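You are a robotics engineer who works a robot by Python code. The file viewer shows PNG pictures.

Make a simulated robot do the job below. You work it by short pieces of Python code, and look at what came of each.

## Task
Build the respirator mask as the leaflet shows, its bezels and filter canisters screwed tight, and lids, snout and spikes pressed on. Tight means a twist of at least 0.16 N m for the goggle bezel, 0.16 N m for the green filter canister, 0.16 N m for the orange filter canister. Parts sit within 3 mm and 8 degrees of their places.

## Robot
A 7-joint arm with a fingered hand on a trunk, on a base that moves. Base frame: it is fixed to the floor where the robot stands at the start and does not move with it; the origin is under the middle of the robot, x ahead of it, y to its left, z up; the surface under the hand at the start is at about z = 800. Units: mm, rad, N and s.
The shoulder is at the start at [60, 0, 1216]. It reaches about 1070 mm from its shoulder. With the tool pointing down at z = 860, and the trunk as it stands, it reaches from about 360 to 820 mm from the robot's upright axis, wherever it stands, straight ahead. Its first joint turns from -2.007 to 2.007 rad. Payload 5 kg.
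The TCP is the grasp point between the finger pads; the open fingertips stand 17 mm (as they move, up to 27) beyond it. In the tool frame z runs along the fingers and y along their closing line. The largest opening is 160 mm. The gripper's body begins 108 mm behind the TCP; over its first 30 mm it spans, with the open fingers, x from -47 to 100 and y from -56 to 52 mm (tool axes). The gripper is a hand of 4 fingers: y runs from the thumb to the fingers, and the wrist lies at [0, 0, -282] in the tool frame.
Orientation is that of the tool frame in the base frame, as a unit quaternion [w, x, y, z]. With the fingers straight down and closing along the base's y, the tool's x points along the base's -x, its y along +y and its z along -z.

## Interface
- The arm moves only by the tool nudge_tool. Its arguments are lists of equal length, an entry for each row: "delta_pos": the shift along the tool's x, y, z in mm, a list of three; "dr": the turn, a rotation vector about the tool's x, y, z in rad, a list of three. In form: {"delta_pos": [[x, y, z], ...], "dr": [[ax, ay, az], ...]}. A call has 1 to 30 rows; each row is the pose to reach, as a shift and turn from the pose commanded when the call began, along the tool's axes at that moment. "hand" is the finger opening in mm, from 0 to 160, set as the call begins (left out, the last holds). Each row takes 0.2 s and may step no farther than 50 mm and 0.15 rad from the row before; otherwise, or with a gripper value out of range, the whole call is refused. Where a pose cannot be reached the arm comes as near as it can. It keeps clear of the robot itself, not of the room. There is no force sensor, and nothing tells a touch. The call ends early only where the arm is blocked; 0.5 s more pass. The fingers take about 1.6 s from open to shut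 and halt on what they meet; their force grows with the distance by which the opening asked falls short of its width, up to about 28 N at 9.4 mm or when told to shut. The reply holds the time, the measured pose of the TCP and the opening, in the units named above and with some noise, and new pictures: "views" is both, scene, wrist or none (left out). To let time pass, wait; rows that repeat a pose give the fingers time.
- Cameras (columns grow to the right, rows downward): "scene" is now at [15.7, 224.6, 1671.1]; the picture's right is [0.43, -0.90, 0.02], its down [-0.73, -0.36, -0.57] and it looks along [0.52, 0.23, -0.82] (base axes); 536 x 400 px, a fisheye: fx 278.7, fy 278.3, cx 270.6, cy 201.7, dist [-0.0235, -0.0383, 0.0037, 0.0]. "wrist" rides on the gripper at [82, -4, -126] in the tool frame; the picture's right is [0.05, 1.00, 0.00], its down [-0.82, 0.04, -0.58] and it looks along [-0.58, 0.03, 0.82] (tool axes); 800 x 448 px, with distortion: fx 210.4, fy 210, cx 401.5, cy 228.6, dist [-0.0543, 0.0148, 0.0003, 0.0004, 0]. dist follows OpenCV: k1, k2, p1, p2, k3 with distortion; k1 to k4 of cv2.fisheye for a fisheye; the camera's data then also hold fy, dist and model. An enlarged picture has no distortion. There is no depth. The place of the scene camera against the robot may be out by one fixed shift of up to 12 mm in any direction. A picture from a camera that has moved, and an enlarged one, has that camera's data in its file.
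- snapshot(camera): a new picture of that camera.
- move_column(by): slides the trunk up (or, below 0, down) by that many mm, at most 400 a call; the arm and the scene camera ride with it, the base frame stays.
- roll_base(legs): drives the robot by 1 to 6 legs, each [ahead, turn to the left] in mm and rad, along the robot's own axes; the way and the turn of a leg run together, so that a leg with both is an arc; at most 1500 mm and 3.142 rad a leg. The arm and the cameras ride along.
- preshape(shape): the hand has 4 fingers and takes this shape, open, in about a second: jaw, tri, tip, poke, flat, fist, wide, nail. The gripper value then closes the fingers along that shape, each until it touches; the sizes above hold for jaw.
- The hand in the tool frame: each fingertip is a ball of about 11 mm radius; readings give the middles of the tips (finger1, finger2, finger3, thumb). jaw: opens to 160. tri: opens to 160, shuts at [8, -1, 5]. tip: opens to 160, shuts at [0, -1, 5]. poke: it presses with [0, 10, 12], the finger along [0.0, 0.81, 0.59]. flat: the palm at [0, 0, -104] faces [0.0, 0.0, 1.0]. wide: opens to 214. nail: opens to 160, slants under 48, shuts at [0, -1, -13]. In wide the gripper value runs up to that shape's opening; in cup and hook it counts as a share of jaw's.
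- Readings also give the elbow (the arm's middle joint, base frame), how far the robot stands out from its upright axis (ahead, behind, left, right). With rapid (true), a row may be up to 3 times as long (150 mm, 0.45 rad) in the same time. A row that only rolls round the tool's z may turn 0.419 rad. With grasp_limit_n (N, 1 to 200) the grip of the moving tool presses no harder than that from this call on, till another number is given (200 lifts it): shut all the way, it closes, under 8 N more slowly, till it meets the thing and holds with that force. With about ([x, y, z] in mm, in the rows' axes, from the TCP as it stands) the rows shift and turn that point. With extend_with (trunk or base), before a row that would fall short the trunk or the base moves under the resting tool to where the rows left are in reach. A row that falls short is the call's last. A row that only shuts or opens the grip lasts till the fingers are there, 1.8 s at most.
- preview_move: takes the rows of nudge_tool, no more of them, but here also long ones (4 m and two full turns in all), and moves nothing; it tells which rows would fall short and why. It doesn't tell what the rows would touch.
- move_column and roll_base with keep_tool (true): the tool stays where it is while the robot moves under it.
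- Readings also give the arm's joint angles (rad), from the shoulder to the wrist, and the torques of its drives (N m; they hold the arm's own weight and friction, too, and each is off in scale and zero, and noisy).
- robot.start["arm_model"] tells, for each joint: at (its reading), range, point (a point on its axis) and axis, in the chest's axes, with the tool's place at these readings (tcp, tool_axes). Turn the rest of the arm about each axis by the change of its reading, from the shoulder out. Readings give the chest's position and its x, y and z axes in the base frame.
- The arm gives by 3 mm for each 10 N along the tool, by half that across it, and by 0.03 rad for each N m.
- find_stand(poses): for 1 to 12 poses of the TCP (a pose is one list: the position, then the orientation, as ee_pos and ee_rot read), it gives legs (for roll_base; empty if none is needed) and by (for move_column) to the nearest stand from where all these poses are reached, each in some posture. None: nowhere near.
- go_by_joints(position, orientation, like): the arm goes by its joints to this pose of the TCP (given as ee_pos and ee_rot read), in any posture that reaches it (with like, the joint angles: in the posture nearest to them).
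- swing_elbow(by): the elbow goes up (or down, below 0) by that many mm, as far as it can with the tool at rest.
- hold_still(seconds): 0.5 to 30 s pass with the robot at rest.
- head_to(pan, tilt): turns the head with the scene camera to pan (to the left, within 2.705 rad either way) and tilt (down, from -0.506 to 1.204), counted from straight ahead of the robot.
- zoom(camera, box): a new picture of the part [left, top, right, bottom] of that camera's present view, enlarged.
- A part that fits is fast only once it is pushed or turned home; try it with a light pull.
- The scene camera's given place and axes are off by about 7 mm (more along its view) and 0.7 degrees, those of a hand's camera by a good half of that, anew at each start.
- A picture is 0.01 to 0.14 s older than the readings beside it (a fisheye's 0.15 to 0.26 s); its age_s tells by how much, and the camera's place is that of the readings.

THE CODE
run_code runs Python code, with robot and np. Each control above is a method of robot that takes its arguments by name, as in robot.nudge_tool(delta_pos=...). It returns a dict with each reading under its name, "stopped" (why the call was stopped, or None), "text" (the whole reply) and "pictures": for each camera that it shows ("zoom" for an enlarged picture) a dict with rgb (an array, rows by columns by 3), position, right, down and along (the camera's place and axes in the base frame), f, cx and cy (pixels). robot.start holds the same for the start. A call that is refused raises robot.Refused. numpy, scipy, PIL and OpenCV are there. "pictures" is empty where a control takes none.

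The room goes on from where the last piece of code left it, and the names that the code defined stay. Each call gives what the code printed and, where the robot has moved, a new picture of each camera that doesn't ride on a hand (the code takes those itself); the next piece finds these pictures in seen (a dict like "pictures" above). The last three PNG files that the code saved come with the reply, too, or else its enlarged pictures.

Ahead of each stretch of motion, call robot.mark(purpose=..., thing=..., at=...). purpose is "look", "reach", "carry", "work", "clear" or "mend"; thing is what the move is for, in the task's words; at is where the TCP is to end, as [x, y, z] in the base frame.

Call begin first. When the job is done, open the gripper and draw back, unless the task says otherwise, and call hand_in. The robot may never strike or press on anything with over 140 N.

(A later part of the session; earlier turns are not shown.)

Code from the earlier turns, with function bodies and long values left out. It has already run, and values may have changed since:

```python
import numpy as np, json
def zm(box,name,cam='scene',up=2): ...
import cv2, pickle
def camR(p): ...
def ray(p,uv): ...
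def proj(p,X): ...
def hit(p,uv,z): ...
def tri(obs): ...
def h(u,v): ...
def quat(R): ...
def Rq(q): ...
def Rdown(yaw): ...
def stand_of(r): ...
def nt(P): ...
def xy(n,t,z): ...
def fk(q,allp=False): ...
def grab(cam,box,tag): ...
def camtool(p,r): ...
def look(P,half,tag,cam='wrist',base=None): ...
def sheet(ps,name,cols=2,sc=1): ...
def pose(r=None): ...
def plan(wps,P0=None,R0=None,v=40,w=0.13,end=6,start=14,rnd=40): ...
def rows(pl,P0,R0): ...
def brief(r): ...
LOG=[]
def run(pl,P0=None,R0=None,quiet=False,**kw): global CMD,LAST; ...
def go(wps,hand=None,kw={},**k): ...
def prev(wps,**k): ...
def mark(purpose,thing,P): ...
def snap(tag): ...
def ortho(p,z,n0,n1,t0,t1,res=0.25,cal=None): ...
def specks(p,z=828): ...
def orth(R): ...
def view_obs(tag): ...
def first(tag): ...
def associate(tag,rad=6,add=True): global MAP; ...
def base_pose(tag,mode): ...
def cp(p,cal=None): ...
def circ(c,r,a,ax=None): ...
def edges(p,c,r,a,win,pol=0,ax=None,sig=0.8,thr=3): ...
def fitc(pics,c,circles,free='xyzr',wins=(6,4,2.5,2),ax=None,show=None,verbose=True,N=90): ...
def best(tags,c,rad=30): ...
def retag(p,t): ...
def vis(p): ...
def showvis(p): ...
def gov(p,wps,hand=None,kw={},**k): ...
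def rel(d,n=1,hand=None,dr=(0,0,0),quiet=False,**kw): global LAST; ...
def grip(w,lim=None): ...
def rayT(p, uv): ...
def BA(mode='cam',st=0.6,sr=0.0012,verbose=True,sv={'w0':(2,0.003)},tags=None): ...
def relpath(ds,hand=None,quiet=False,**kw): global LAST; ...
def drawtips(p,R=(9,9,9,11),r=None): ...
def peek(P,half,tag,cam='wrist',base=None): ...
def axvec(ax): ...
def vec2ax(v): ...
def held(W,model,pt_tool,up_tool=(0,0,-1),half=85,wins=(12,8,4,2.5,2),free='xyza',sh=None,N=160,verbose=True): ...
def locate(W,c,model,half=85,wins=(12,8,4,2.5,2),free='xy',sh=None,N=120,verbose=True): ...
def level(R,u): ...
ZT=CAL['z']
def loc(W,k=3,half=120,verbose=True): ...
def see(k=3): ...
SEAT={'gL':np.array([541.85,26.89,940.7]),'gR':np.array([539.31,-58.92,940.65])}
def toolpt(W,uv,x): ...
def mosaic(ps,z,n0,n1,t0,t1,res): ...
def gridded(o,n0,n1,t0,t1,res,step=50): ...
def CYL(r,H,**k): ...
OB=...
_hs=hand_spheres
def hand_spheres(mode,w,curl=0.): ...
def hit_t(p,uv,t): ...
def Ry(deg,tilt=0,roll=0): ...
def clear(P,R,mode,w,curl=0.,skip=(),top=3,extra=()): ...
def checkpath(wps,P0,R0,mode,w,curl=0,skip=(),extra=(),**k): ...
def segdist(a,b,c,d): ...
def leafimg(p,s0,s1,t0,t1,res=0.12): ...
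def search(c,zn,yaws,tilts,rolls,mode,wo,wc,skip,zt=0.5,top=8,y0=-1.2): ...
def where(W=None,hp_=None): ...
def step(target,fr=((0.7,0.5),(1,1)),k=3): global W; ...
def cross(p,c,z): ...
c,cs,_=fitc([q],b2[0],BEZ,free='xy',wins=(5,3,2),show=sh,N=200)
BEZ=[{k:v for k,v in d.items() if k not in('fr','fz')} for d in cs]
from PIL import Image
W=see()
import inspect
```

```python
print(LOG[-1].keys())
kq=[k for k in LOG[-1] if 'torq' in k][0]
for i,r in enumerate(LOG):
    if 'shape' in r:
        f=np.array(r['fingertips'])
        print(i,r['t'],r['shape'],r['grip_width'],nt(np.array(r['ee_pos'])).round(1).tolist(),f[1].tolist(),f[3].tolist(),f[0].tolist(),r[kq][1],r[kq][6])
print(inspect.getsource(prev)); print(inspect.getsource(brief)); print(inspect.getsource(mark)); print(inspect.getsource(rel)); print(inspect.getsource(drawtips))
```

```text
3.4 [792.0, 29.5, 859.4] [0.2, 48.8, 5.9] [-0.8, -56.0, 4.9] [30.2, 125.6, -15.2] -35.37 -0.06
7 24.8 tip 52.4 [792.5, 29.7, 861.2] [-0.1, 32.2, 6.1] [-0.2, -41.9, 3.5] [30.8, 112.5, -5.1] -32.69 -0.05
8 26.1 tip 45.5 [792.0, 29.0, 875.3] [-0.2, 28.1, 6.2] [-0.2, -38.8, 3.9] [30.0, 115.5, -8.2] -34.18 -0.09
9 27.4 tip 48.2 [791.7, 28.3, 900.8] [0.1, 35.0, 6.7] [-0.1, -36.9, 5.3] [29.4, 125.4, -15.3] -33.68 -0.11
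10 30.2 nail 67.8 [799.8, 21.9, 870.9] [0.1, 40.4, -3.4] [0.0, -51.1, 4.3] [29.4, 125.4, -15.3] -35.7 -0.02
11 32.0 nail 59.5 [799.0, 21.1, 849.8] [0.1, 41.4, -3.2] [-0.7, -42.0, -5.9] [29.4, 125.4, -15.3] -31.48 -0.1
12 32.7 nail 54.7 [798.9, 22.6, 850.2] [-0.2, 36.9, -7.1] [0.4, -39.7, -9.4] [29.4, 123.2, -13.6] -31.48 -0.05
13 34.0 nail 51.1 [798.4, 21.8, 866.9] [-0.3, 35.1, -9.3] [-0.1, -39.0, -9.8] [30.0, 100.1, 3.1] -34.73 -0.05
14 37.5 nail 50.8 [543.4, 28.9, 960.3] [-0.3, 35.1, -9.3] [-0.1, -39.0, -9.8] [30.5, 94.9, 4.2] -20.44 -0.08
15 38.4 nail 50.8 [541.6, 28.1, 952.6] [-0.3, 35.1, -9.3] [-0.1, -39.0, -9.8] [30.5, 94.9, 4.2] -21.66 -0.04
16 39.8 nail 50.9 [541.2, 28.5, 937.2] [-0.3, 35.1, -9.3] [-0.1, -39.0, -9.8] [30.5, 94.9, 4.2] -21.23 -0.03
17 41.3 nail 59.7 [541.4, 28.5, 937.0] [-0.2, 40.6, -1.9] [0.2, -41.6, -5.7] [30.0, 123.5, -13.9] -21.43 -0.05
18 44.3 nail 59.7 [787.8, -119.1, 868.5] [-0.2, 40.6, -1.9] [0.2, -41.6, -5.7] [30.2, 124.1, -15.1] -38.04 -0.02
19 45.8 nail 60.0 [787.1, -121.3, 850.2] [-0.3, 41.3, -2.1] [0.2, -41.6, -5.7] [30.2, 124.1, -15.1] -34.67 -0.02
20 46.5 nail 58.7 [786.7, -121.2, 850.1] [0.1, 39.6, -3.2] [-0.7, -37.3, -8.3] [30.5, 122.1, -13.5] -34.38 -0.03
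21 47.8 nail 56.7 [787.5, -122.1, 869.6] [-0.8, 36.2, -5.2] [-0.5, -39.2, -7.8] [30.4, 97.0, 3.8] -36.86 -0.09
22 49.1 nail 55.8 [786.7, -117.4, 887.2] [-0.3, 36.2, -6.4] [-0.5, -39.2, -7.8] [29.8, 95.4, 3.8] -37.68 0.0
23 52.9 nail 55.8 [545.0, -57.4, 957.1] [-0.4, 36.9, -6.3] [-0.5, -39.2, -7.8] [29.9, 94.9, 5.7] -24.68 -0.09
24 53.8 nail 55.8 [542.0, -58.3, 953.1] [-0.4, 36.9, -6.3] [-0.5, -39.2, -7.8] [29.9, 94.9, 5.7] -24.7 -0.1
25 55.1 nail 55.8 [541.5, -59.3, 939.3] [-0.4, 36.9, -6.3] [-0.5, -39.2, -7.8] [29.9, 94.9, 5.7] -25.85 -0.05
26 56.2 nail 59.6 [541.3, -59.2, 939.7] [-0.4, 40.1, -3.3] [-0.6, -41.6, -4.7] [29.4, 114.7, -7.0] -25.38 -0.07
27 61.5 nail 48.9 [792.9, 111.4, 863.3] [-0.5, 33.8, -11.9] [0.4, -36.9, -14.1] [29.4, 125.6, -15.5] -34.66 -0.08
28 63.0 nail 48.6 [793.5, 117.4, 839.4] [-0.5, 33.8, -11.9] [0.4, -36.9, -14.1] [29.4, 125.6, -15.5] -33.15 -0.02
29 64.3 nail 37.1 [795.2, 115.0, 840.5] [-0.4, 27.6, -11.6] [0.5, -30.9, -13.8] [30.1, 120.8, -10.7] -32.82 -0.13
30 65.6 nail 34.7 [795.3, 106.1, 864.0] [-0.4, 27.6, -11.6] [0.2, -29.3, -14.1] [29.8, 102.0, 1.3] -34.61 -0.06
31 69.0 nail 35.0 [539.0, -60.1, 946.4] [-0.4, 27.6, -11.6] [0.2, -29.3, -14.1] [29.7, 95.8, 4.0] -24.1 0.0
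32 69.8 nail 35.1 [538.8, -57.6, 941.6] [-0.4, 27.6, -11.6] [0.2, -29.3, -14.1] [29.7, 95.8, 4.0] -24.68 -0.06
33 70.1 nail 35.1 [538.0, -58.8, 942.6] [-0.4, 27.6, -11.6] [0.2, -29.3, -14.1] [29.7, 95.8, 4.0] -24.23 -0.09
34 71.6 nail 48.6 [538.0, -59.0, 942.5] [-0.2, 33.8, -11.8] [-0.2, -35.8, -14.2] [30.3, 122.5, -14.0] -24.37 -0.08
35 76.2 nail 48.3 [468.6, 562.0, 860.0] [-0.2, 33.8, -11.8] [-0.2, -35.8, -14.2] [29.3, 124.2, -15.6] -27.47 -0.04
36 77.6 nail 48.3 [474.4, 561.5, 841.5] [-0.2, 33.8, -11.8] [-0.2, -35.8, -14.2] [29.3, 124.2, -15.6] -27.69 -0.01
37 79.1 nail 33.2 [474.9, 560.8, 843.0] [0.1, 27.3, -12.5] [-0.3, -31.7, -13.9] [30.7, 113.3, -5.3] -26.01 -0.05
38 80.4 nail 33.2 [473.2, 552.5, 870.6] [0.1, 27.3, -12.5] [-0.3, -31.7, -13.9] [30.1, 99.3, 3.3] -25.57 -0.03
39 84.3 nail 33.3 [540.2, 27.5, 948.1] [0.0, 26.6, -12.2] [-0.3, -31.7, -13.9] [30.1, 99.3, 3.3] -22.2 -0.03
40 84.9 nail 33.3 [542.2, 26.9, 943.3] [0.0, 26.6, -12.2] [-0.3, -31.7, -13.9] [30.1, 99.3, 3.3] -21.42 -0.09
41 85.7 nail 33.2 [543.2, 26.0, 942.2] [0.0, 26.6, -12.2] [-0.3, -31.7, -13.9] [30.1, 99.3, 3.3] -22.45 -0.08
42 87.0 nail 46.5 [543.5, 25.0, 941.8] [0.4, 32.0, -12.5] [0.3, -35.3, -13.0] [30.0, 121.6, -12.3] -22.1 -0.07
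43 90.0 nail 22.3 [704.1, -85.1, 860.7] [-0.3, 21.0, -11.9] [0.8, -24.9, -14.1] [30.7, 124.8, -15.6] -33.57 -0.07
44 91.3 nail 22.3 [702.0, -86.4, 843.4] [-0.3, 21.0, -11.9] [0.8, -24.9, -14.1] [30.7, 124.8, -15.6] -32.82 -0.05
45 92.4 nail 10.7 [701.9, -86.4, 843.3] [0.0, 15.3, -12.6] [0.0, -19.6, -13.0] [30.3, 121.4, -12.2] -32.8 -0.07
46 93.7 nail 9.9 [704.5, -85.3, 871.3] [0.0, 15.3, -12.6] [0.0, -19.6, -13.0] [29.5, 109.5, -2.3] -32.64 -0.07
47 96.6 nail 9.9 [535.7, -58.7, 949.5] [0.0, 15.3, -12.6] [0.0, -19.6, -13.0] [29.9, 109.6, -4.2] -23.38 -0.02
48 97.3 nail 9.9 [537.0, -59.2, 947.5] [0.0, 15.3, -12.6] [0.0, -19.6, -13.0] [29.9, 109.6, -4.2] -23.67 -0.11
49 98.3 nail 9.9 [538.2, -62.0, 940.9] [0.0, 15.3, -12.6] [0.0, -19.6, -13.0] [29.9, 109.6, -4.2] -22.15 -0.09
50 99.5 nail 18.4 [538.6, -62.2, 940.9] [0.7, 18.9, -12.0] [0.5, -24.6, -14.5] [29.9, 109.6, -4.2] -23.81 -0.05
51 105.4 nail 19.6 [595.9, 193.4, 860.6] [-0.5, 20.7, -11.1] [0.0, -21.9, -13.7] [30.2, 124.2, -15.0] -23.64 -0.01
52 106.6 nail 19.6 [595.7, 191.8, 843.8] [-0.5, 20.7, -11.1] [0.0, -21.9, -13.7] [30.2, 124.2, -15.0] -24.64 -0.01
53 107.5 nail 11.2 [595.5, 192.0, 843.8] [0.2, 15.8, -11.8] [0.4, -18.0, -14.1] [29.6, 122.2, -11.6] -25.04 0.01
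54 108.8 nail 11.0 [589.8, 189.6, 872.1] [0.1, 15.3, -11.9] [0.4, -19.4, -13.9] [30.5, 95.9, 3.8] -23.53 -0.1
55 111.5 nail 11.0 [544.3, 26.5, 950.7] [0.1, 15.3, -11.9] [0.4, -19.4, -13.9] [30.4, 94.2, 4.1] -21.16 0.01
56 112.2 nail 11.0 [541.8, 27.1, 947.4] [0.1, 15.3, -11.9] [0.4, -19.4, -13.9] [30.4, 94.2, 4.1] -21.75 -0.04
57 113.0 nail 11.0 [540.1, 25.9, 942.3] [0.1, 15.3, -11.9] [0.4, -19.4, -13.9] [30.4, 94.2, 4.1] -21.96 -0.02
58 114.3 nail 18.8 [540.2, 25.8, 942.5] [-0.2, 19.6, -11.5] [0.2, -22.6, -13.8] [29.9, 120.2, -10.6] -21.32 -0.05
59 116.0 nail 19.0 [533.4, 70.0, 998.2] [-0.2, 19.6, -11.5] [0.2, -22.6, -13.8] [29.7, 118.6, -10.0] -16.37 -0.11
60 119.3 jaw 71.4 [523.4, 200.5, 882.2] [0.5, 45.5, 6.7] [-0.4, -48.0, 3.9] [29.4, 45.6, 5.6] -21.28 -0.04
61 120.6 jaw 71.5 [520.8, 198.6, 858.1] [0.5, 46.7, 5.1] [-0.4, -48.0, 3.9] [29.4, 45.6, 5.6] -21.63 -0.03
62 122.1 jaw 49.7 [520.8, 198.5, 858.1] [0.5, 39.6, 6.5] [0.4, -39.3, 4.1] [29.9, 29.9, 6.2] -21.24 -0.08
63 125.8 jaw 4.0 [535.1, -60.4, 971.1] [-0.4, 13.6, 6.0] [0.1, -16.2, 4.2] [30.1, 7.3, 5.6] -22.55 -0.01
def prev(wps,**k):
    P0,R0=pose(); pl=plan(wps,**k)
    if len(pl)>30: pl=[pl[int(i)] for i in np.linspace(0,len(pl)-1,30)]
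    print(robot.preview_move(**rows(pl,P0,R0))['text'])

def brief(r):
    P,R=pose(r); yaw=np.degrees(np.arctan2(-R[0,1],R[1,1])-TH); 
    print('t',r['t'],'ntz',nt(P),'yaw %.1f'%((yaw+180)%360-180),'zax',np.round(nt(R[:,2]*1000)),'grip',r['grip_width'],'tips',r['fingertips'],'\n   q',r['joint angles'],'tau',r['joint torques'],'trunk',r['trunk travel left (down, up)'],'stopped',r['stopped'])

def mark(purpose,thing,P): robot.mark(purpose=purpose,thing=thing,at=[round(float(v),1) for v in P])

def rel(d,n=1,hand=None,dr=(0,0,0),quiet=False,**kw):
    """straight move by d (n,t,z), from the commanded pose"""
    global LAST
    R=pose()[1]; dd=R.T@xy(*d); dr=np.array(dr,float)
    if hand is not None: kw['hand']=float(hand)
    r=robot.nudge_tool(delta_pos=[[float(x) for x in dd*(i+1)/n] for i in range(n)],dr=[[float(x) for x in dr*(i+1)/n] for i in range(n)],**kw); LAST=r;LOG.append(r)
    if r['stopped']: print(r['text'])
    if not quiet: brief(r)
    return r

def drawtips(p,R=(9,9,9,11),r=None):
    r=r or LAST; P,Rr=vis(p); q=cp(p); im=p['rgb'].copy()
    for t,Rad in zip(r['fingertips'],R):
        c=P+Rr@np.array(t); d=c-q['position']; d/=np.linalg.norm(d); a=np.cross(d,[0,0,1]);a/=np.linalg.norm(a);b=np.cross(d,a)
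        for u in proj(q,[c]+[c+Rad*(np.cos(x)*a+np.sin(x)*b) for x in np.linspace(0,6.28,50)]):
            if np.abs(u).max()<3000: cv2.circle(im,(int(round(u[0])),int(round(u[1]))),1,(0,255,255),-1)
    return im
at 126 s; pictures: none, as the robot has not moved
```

```python
b2_=np.array([521.19,197.56,851.98]); OB['bez2']=[521.2,197.6,29.3,ZT+13.4]
B1=np.array([544.68,313.74])
for yaw in (0,-10,-20,-30):
    print(yaw,clear(xy(*B1,ZT+12.5),Ry(yaw),'nail',61,0,skip=('bez1',)),clear(xy(*B1,ZT+12.5),Ry(yaw),'nail',50,0.6,skip=('bez1',)),clear(xy(*B1,895),Ry(yaw),'nail',160,0,skip=('bez1',)))
P0,R0=vis(W)
wps=[(xy(536,-45,1005),Ry(-2)),(xy(540,130,990),Ry(-10)),(xy(544.7,314.5,895),Ry(-20))]
checkpath(wps,P0,R0,'jaw',100,skip=())
prev(wps)
```

```text
0 [('spare/table', 17.0), ('thumb/bez2', 24.6), ('sparenail/table', 25.1)] [('spare/table', 5.4), ('sparenail/table', 10.5), ('thumb/bez2', 23.9)] [('thumb/bez2', 26.9), ('thumbnail/bez2', 29.2), ('spare/table', 60.9)]
-10 [('spare/table', 17.0), ('thumb/bez2', 22.8), ('sparenail/table', 25.1)] [('spare/table', 5.4), ('sparenail/table', 10.5), ('thumb/bez2', 22.0)] [('thumb/bez2', 26.7), ('thumbnail/bez2', 29.2), ('thumb/gcan', 48.9)]
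-20 [('spare/table', 17.0), ('thumb/bez2', 23.8), ('sparenail/table', 25.1)] [('spare/table', 5.4), ('sparenail/table', 10.5), ('thumb/bez2', 23.1)] [('thumb/bez2', 26.7), ('thumbnail/bez2', 29.2), ('thumb/gcan', 34.3)]
-30 [('spare/leaflet', 11.4), ('spare/wedge', 14.4), ('sparenail/leaflet', 14.6)] [('spare/table', 5.4), ('sparenail/table', 10.5), ('spare/leaflet', 12.9)] [('thumbnail/gcan', 21.9), ('thumb/gcan', 22.1), ('thumb/bez2', 28.9)]
14 rows; least: [(0, [536.0, -55.0, 983.0], ('fingernail/gL', 16.0)), (5, [540.0, 113.0, 990.0], ('thumbnail/gL', 25.0)), (4, [539.0, 74.0, 995.0], ('thumbnail/gL', 29.6))]
every row is in reach
fingertips at the last pose, as now bent (base frame): [[410.0, 460.0, 888.0], [441.0, 464.0, 887.0], [470.0, 455.0, 887.0], [438.0, 433.0, 890.0]]
at 126 s; pictures: scene
```

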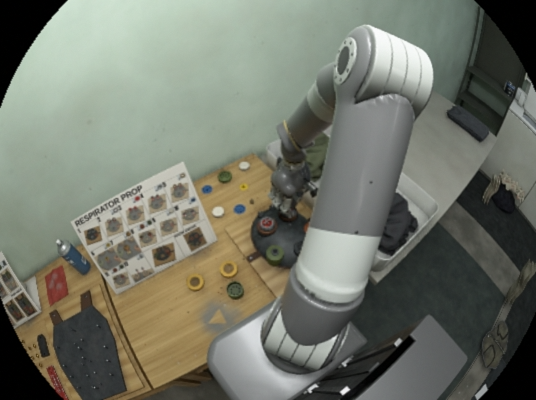

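```python
wps=[(xy(536,-45,1005),Ry(-2)),(xy(540,130,990),Ry(-8)),(xy(544.7,314.5,893),Ry(-15))]
mark('mend','goggle bezel',wps[-1][0])
gov(W,wps,hand=130,kw=dict(grasp_limit_n=200))
LAST=robot.preshape(shape='nail'); LOG.append(LAST); brief(LAST)
W=see()
sh=[]; c1=locate(W,(544.68,313.74,ZT+13.4),BEZ,half=70,sh=sh); c2=locate(W,b2_,BEZ,half=70,sh=sh)
sheet(sh+[W['rgb']],'a.png',3,1)
```

```text
t 129.1 ntz [544.2 313.6 893.4] yaw -15.0 zax [   -1.    -2. -1000.] grip 128.4 tips [[30.2, 75.0, 5.9], [-0.3, 75.4, 5.5], [-29.7, 75.4, 6.5], [0.3, -78.8, 3.7]] 
   q [0.045, 0.534, 0.379, 2.328, -0.667, 0.422, -0.634] tau [-0.67, -22.41, 3.71, -3.89, -0.01, 0.02, -0.1] trunk [-825.0, 165.0] stopped None
t 130.0 ntz [544.3 313.5 893.7] yaw -15.0 zax [   -1.    -2. -1000.] grip 158.3 tips [[30.3, 120.4, -11.5], [-0.1, 90.0, 6.5], [-30.0, 120.9, -12.0], [-0.4, -91.9, 5.3]] 
   q [0.049, 0.532, 0.379, 2.328, -0.665, 0.422, -0.635] tau [-1.09, -22.06, 3.54, -3.98, -0.12, -0.07, -0.05] trunk [-825.0, 165.0] stopped None
loc 17 specks, good 17 shift [-0.7 -1.1  0.4] [-1.3 -0.5 -0.4] sd [0.1, 0.1, 0.08]
vis ntz [545.9 314.  893.5] yaw -14.8 zax [   -2.    -2. -1000.]
centre [544.74, 313.88, 851.98] r,dz [(28.44, 0.0), (17.85, 0.0), (17.85, -2.85), (29.0, 0.0)]  n 199 inl 0.90 mad 0.27
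centre [521.14, 197.47, 851.98] r,dz [(28.44, 0.0), (17.85, 0.0), (17.85, -2.85), (29.0, 0.0)]  n 129 inl 0.82 mad 0.29
at 130 s; pictures: scene
```

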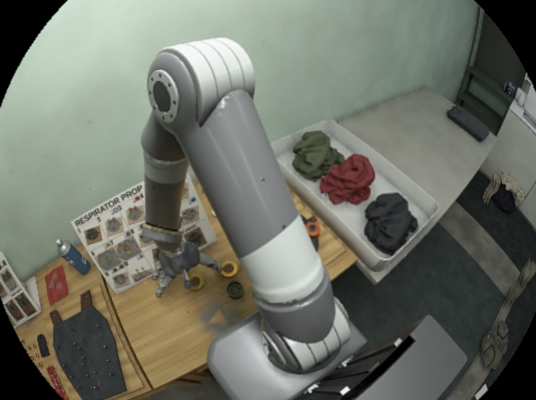

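```python
B1=c1[:2]; R=Ry(-15)
def pinchP(c,z,R,y0=-1.2): return xy(c[0],c[1],z)-R@np.array([0,y0,0.])
T=pinchP(B1,ZT+13.4+14,R)
mark('reach','goggle bezel',pinchP(B1,ZT+12.4,R))
gov(W,[(T,R)],hand=60,v=7,start=3,end=5)
W=see()
p=peek(xy(*B1,ZT+13),110,W['tag'],base=W)
Image.fromarray(p['rgb']).resize((1600,896),Image.LANCZOS).save('a.png')
```

```text
t 131.5 ntz [545.  314.8 864.3] yaw -15.4 zax [   -2.     1. -1000.] grip 83.5 tips [[29.8, 124.6, -15.4], [0.6, 43.3, 2.5], [-30.6, 123.7, -16.1], [-0.1, -60.9, 4.2]] 
   q [-0.026, 0.604, 0.298, 2.316, -0.7, 0.342, -0.548] tau [-1.49, -23.44, 3.04, -3.17, -0.18, -0.18, -0.01] trunk [-825.0, 165.0] stopped None
loc 10 specks, good 10 shift [ 0.7 -1.6  0.9] [-0.7  0.2  0.7] sd [0.11, 0.17, 0.11]
vis ntz [544.8 315.1 864.7] yaw -15.3 zax [   -3.    -2. -1000.]
at 132 s; pictures: scene, a.png
```

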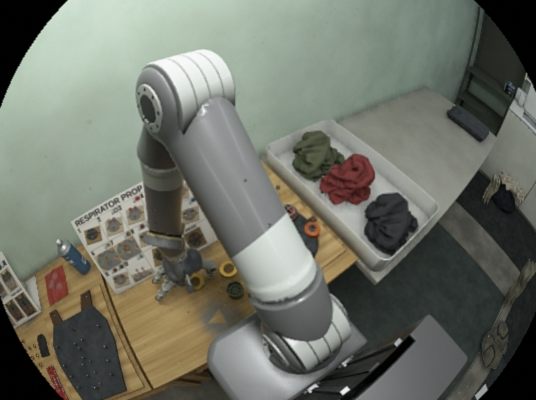

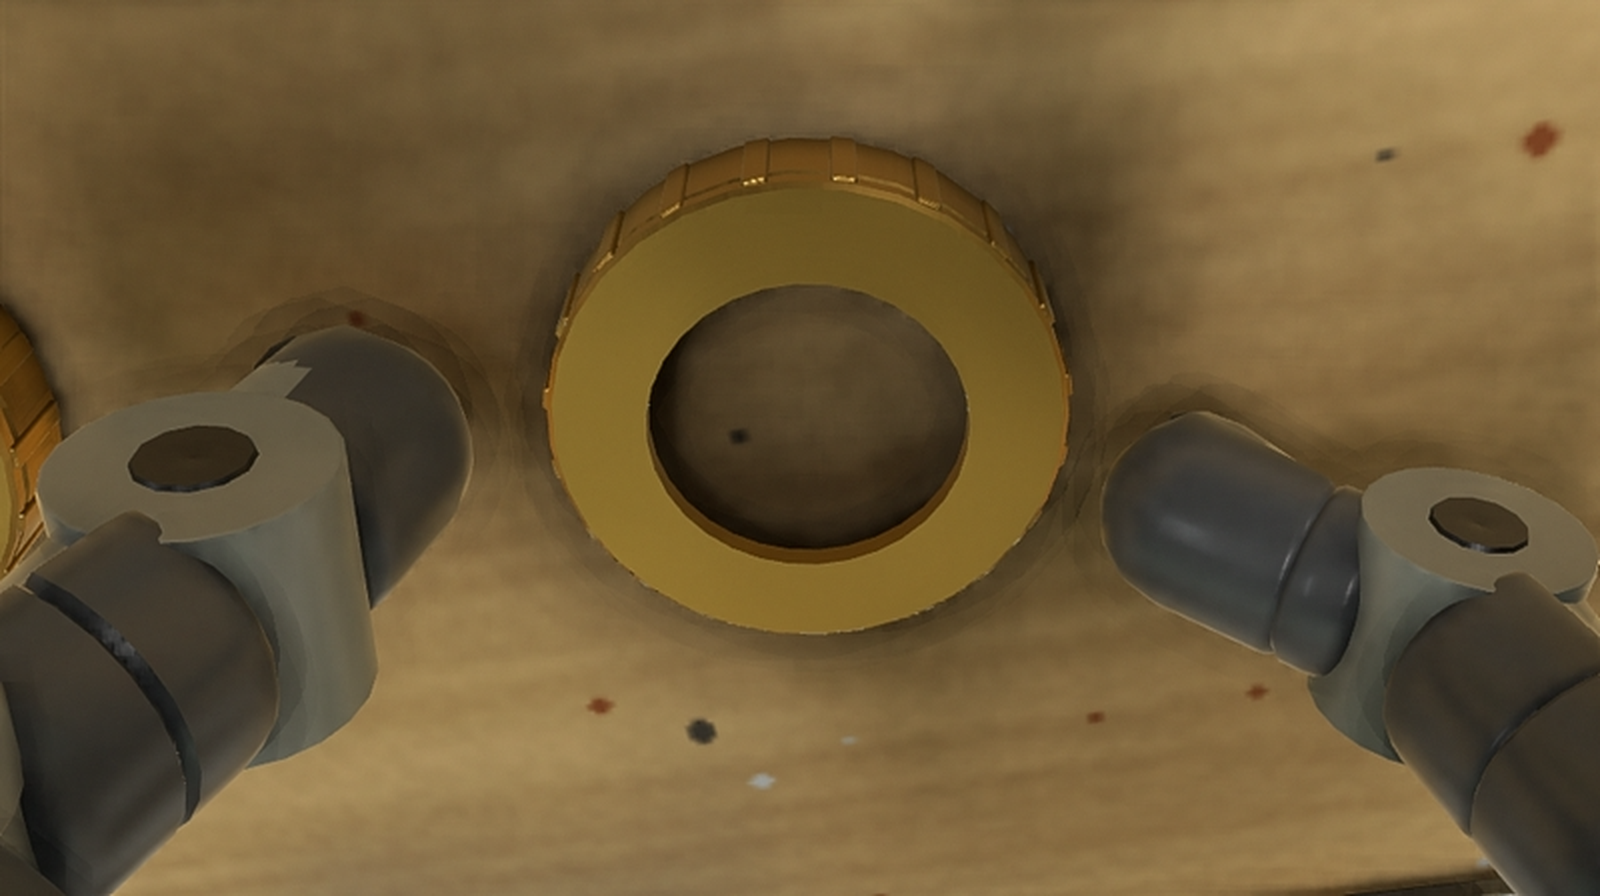

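```python
W=see()
p=peek(xy(*B1,ZT+13),110,W['tag'],base=W)
Image.fromarray(p['rgb']).resize((1600,896),Image.LANCZOS).save('a.png')
c1=locate(W,(*B1,ZT+13.4),BEZ,half=70)
P,R=vis(W); print(R.T@(xy(*c1)-P))
```

```text
loc 10 specks, good 10 shift [ 0.8 -1.6  0.8] [-0.6  0.3  0.3] sd [0.15, 0.17, 0.14]
vis ntz [544.7 315.1 864.7] yaw -15.3 zax [   -3.    -2. -1000.]
centre [544.74, 313.85, 851.98] r,dz [(28.44, 0.0), (17.85, 0.0), (17.85, -2.85), (29.0, 0.0)]  n 196 inl 0.88 mad 0.23
[-0.3 -1.2 12.7]
at 132 s; pictures: a.png
```

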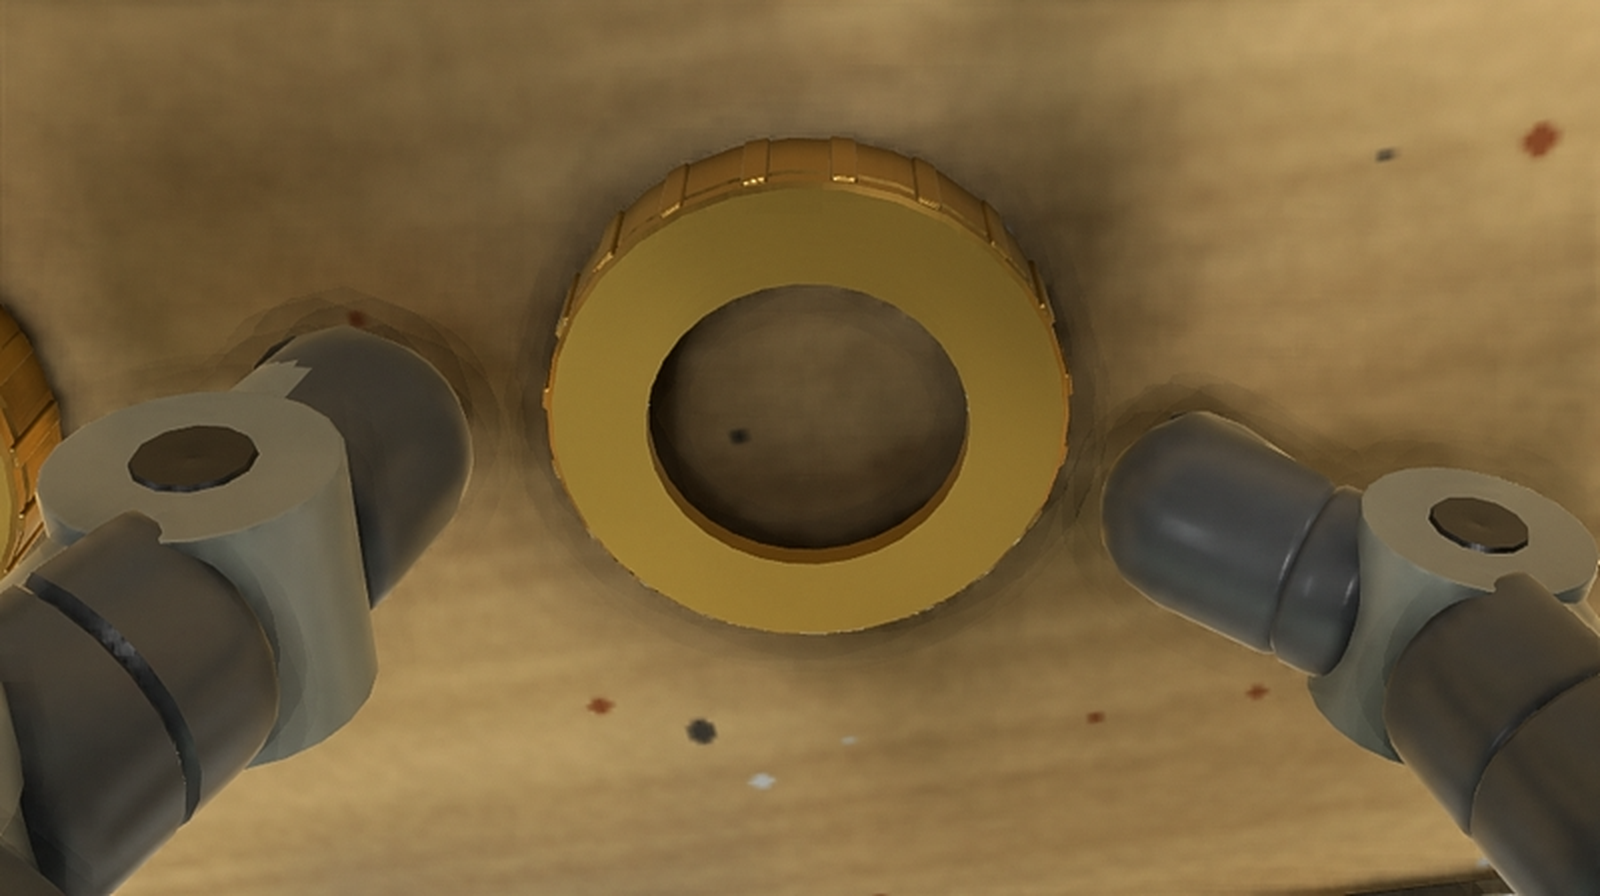

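```python
relpath([(0,0,-1.5),(0,0,-4),(0,0,-8),(0,0,-11.5),(0,0,-13.5)])
grip(0,7)
W=see()
p=peek(xy(*B1,ZT+13),110,W['tag'],base=W)
Image.fromarray(p['rgb']).resize((1600,896),Image.LANCZOS).save('a.png')
```

```text
t 133.3 ntz [544.9 315.8 851.5] yaw -15.4 zax [   -2.    -1. -1000.] grip 60.3 tips [[29.8, 124.6, -15.4], [-0.3, 39.4, -1.3], [-29.2, 124.8, -15.8], [-0.3, -41.9, -3.7]] 
   q [-0.063, 0.639, 0.262, 2.307, -0.714, 0.305, -0.515] tau [-1.6, -23.47, 2.97, -2.98, -0.15, -0.21, -0.03] trunk [-825.0, 165.0] stopped None
t 134.4 ntz [545.3 315.1 851.1] yaw -15.4 zax [   -2.    -1. -1000.] grip 54.1 tips [[30.0, 112.7, -4.6], [-0.1, 35.1, -8.3], [-29.9, 115.1, -7.3], [0.0, -39.7, -5.7]] 
   q [-0.061, 0.639, 0.26, 2.309, -0.714, 0.304, -0.515] tau [-1.09, -23.52, 3.15, -3.05, -0.11, -0.02, -0.09] trunk [-825.0, 165.0] stopped None
loc 10 specks, good 10 shift [-0.4 -0.5  0.8] [-0.9 -0.   0.1] sd [0.13, 0.18, 0.15]
vis ntz [544.9 315.  850.6] yaw -15.3 zax [   -3.    -2. -1000.]
at 134 s; pictures: scene, a.png
```

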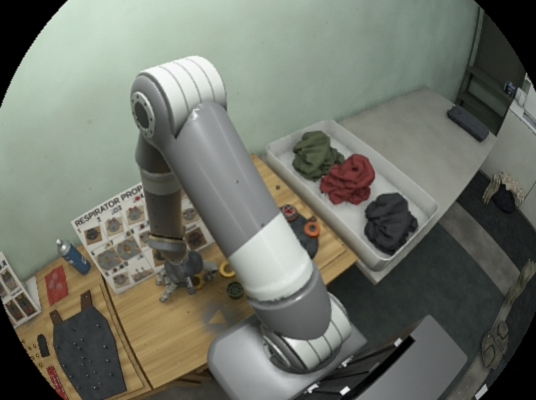

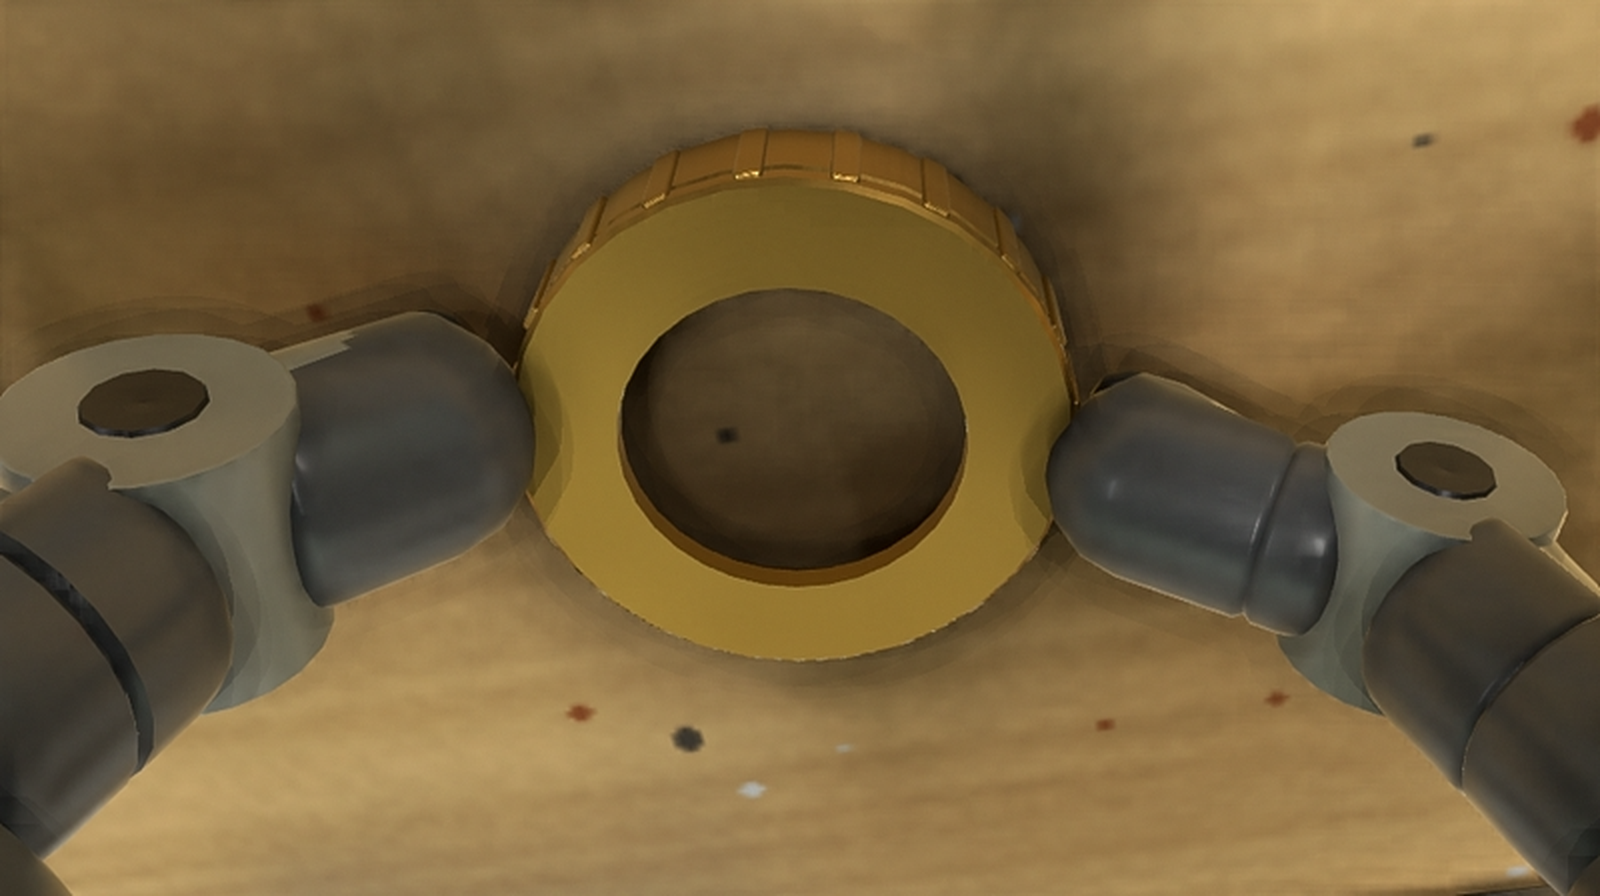

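```python
mark('carry','goggle bezel',xy(539.3,-58.9,948))
relpath([(0,0,z) for z in (1.5,3,4.5,6.5,10,16,24)])
W=see()
p=peek(xy(*B1,ZT+36),110,W['tag'],base=W)
Image.fromarray(p['rgb']).resize((1600,896),Image.LANCZOS).save('a.png')
```

```text
t 136.4 ntz [543.8 313.9 876.6] yaw -15.4 zax [   -1.    -2. -1000.] grip 52.9 tips [[30.5, 94.0, 4.8], [0.3, 36.0, -9.1], [-29.9, 96.8, 3.8], [0.2, -39.2, -9.3]] 
   q [0.002, 0.572, 0.33, 2.325, -0.686, 0.374, -0.579] tau [-1.18, -22.01, 3.66, -3.81, -0.05, 0.03, -0.1] trunk [-825.0, 165.0] stopped None
loc 6 specks, good 6 shift [ 0.3 -1.9  0.7] [-0.4  0.3 -0.8] sd [0.13, 0.2, 0.14]
vis ntz [544.5 314.5 876.4] yaw -15.3 zax [   -4.    -3. -1000.]
at 136 s; pictures: scene, a.png
```

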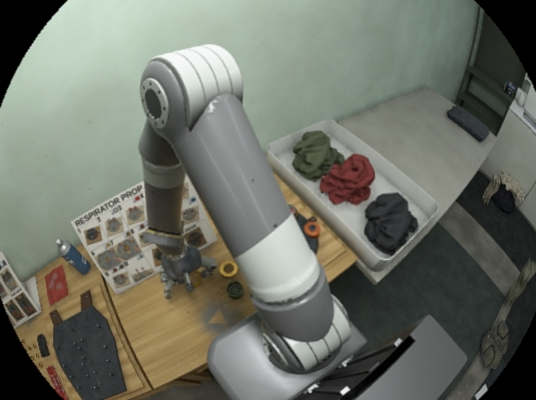

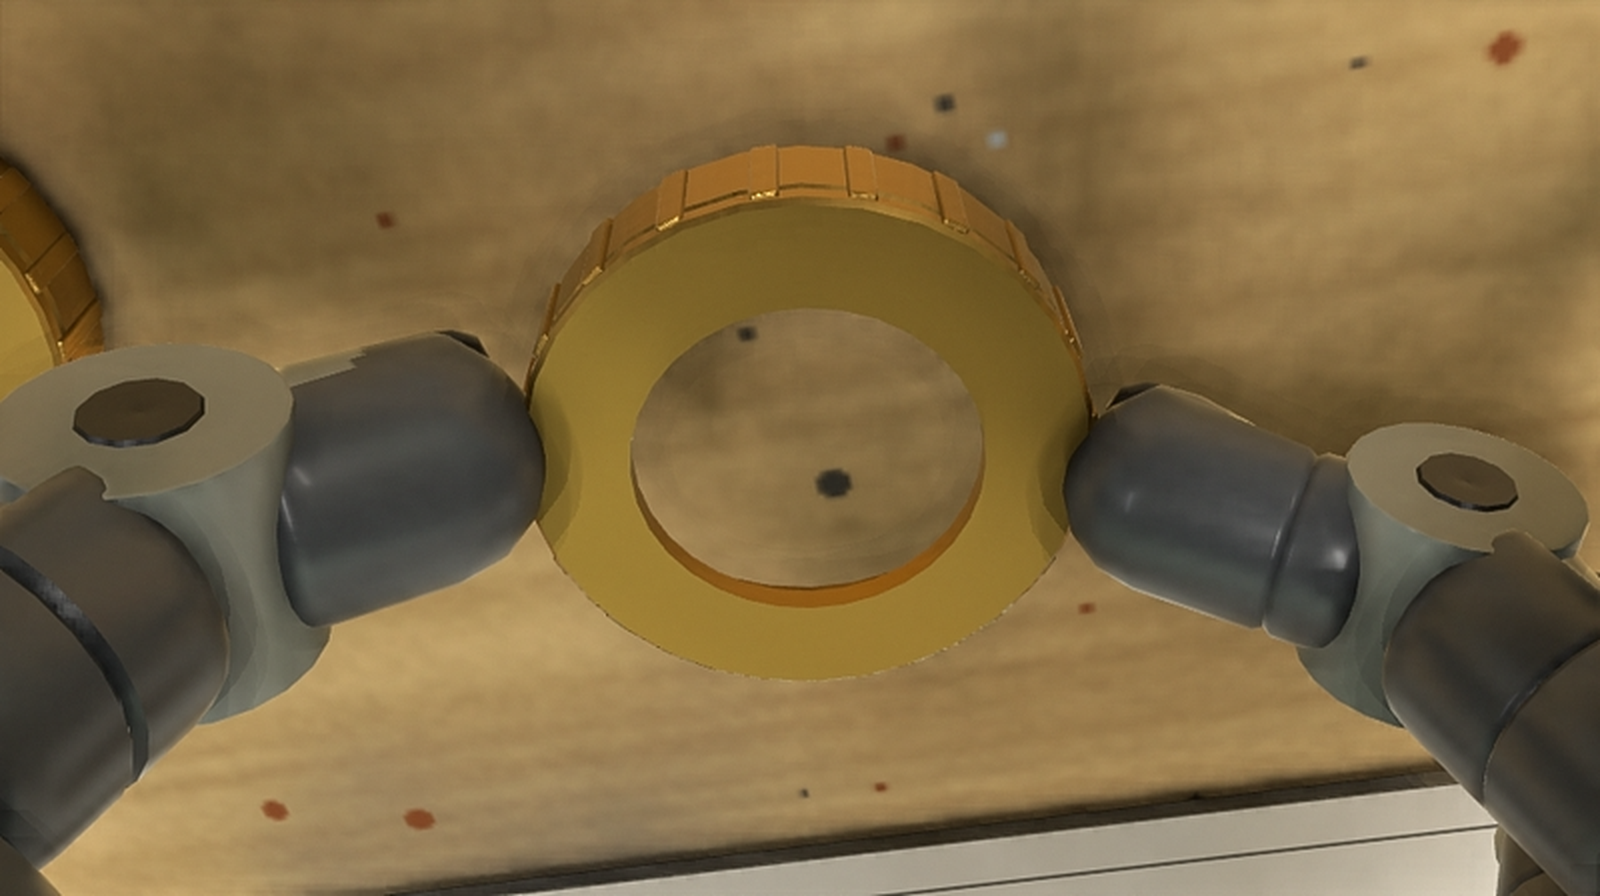

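```python
sh=[]
hp,hu=held(W,BEZ,(0,-1.5,-2),sh=sh)
sheet(sh,'a.png',1,1.5)
OB.pop('bez1',None)
G=np.array(SEAT['gR']); print(G)
Rg=level(Ry(-43),hu)
def tcp(c,R): return xy(*c)-R@hp
P0,R0=vis(W)
wps=[(xy(544,300,950),Ry(-16)),(xy(541,130,992),Ry(-28)),(tcp((G[0],G[1]+10,990),Rg),Rg),(tcp((G[0],G[1],966),Rg),Rg)]
ex=[('bez',hp+np.array([20*np.cos(a),20*np.sin(a),5]),9.5) for a in np.linspace(0,6.28,9)]
checkpath(wps,P0,R0,'nail',52,1,extra=ex)
for yaw in (-35,-40,-43,-46,-50,-90,-135,-180,-225,-270,-300,-310,-315,-320):
    print(yaw,clear(tcp((G[0],G[1],944),Ry(yaw)),Ry(yaw),'nail',52,1,skip=('gR','gRb')))
prev(wps)
```

```text
centre [543.89, 313.58, 882.97] r,dz [(28.44, 0.0), (17.85, 0.0), (17.85, -2.85), (29.0, 0.0)] tilt deg [0.  1.7] n 244 inl 0.79 mad 0.30
   in tool [0.36, -1.03, -6.52] up [0.01, 0.025, -1.0]
[539.3 -58.9 940.6]
15 rows; least: [(14, [540.0, -58.0, 960.0], ('bez/gR', 3.0)), (13, [540.0, -56.0, 965.0], ('bez/gR', 8.3)), (12, [540.0, -52.0, 974.0], ('bez/gR', 17.7))]
-35 [('spare/gL', -9.2), ('spare/gLb', -4.6), ('sparenail/gLb', 5.3)]
-40 [('spare/gL', -4.3), ('spare/gLb', -3.0), ('sparenail/gLb', 12.1)]
-43 [('spare/gL', -0.2), ('spare/gLb', 0.3), ('sparenail/gLb', 16.3)]
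-46 [('spare/gL', 4.2), ('spare/gLb', 4.2), ('fingernail/dome', 20.5)]
-50 [('spare/gLb', 9.9), ('spare/gL', 10.0), ('spare/pLp', 18.1)]
-90 [('thumbnail/dome', 15.8), ('thumb/dome', 19.8), ('fingernail/dome', 27.2)]
-135 [('thumbnail/dome', 11.8), ('thumb/dome', 15.9), ('thumb/gL', 23.9)]
-180 [('thumb/gL', -3.7), ('thumb/gLb', 12.4), ('thumbnail/dome', 13.2)]
-225 [('spare/onip', 2.9), ('spare/oboss', 8.7), ('sparenail/oboss', 11.7)]
-270 [('spare/onip', 1.2), ('sparenail/sseat', 2.7), ('spare/sseat', 3.9)]
-300 [('sparenail/sseat', 4.0), ('spare/sseat', 6.9), ('spare/dome', 7.3)]
-310 [('sparenail/sseat', 2.4), ('spare/sseat', 3.9), ('spare/dome', 7.9)]
-315 [('spare/sseat', 6.7), ('spare/gLb', 7.1), ('spare/gL', 7.1)]
-320 [('spare/gL', -0.1), ('spare/gLb', 0.4), ('spare/dome', 7.9)]
every row is in reach
fingertips at the last pose, as now bent (base frame): [[553.0, 189.0, 955.0], [553.0, 124.0, 967.0], [608.0, 165.0, 955.0], [519.0, 57.0, 965.0]]
at 136 s; pictures: scene, a.png
```

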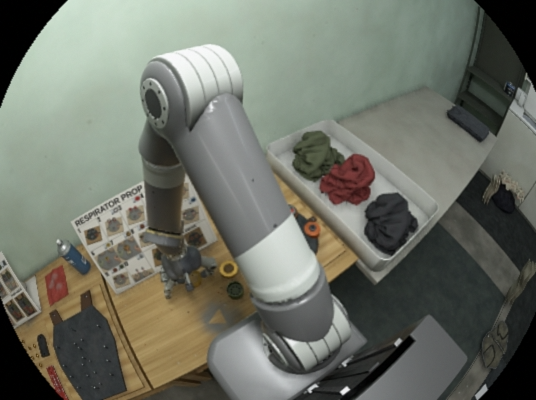

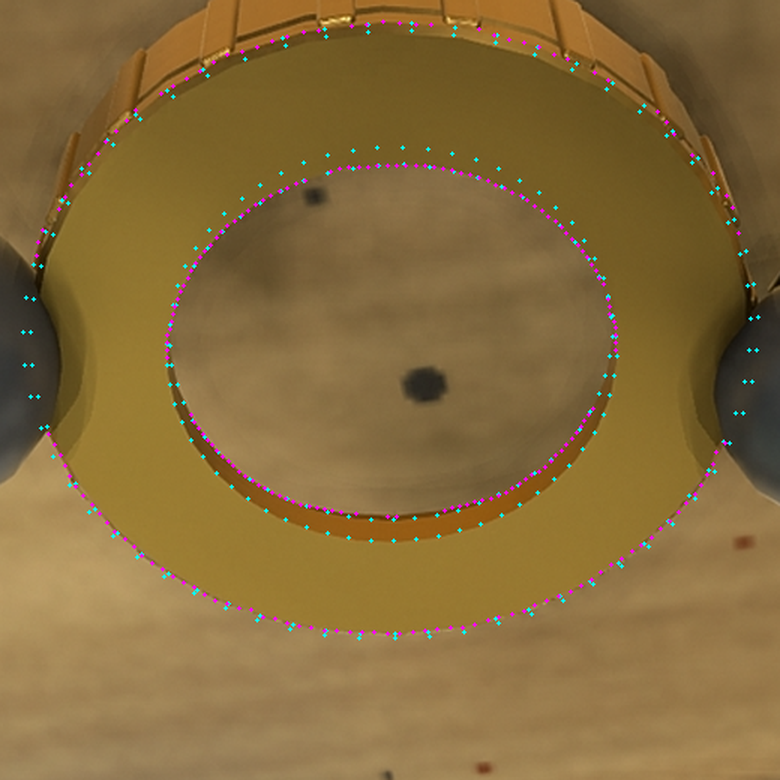

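```python
Rg=level(Ry(-50),hu)
wps=[(xy(544,300,950),Ry(-16)),(xy(541,130,990),Ry(-30)),(tcp((G[0],G[1]+10,992),Rg),Rg),(tcp((G[0],G[1],967),Rg),Rg)]
checkpath(wps,P0,R0,'nail',52,1,extra=ex,v=34)
gov(W,wps,v=34,start=10,end=5)
W=see()
sh=[]
hp,hu=held(W,BEZ,hp,hu,sh=sh)
print(where(), where()-G)
p=peek(xy(G[0],G[1],955),110,W['tag'],base=W)
Image.fromarray(p['rgb']).resize((1600,896),Image.LANCZOS).save('a.png')
```

```text
17 rows; least: [(16, [540.0, -58.0, 961.0], ('bez/gR', 4.0)), (15, [540.0, -56.0, 966.0], ('bez/gR', 9.2)), (14, [540.0, -52.0, 975.0], ('bez/gR', 18.5))]
t 140.2 ntz [540.5 -58.3 956.1] yaw -50.0 zax [  17.   30. -999.] grip 52.9 tips [[30.5, 94.0, 4.8], [0.3, 36.0, -9.1], [-29.9, 96.8, 3.8], [0.2, -39.2, -9.3]] 
   q [0.927, 0.473, 0.332, 2.115, -0.384, 0.682, -1.358] tau [-1.16, -24.13, 3.19, -6.4, 0.04, -0.08, -0.04] trunk [-825.0, 165.0] stopped None
loc 8 specks, good 8 shift [-1.8  0.3  0.2] [ 0.4 -0.3  0.6] sd [0.15, 0.13, 0.17]
vis ntz [541.7 -58.1 956. ] yaw -49.9 zax [  17.   29. -999.]
centre [541.02, -58.87, 961.85] r,dz [(28.44, 0.0), (17.85, 0.0), (17.85, -2.85), (29.0, 0.0)] tilt deg [-0.2  0.2] n 251 inl 0.84 mad 0.31
   in tool [-0.06, -0.83, -5.88] up [0.015, 0.031, -0.999]
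[541.  -58.9 961.8] [ 1.7  0.1 21.2]
at 140 s; pictures: scene, a.png
```

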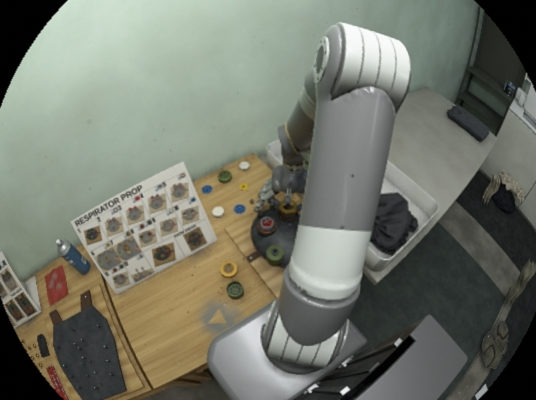

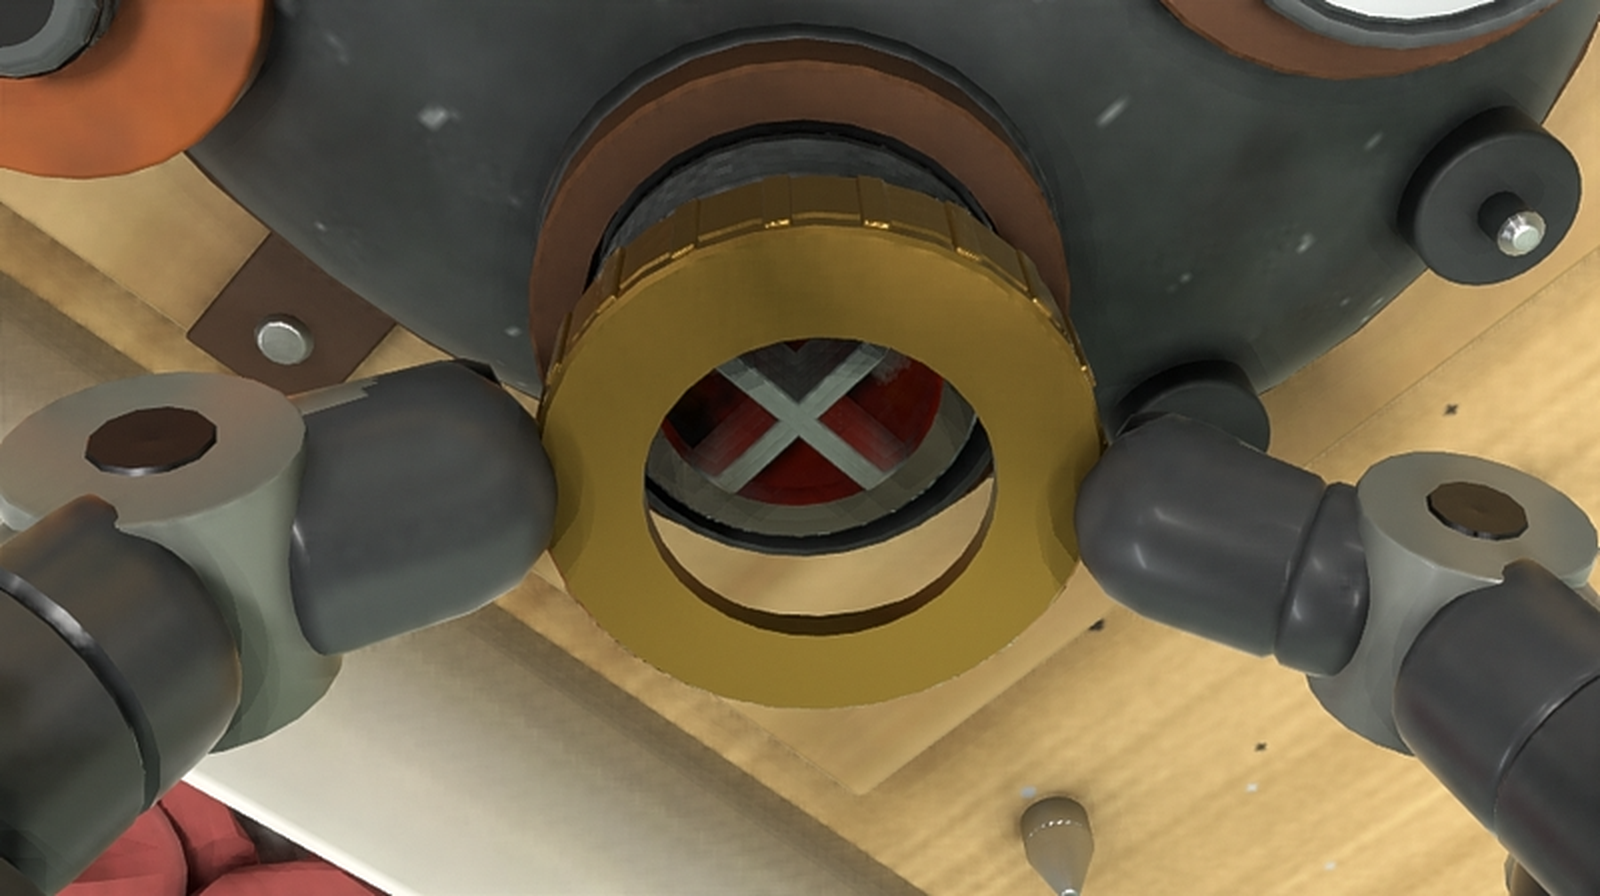

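```python
off=step((G[0],G[1],956.5),fr=((1,0.4),(1,1)))
sh=[]
hp,hu=held(W,BEZ,hp,hu,sh=sh,wins=(4,2.5,2))
print(where()-G)
p=peek(xy(G[0],G[1],950),80,W['tag'],base=W)
q=cp(p); im=p['rgb'].copy()
for r_,z_ in ((25,940.65),(32.5,927.5),(25,927.5)):
    for u in proj(q,circ(xy(G[0],G[1],z_),r_,np.linspace(0,6.283,80),np.zeros(2))): cv2.circle(im,(int(round(u[0])),int(round(u[1]))),1,(0,255,255),-1)
Image.fromarray(im).resize((1600,896),Image.LANCZOS).save('a.png')
```

```text
t 140.9 ntz [538.  -58.7 952.1] yaw -50.0 zax [  17.   30. -999.] grip 52.9 tips [[30.5, 94.0, 4.8], [0.3, 36.0, -9.1], [-29.9, 96.8, 3.8], [0.2, -39.2, -9.3]] 
   q [0.927, 0.478, 0.328, 2.124, -0.384, 0.668, -1.353] tau [-1.51, -23.95, 2.94, -6.39, -0.1, -0.06, -0.04] trunk [-825.0, 165.0] stopped None
loc 9 specks, good 9 shift [ 1.  -0.1  0.2] [-0.5 -0.2 -0. ] sd [0.15, 0.13, 0.17]
vis ntz [539.1 -57.7 952. ] yaw -49.9 zax [  17.   28. -999.]
   held point [538.4, -58.42, 957.89] off [-0.91, 0.5, 1.39]
centre [538.41, -58.45, 957.84] r,dz [(28.44, 0.0), (17.85, 0.0), (17.85, -2.85), (29.0, 0.0)] tilt deg [-0.2  0.3] n 246 inl 0.83 mad 0.29
   in tool [-0.08, -0.85, -5.83] up [0.016, 0.032, -0.999]
[-0.9  0.5 17.2]
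at 141 s; pictures: scene, a.png
```

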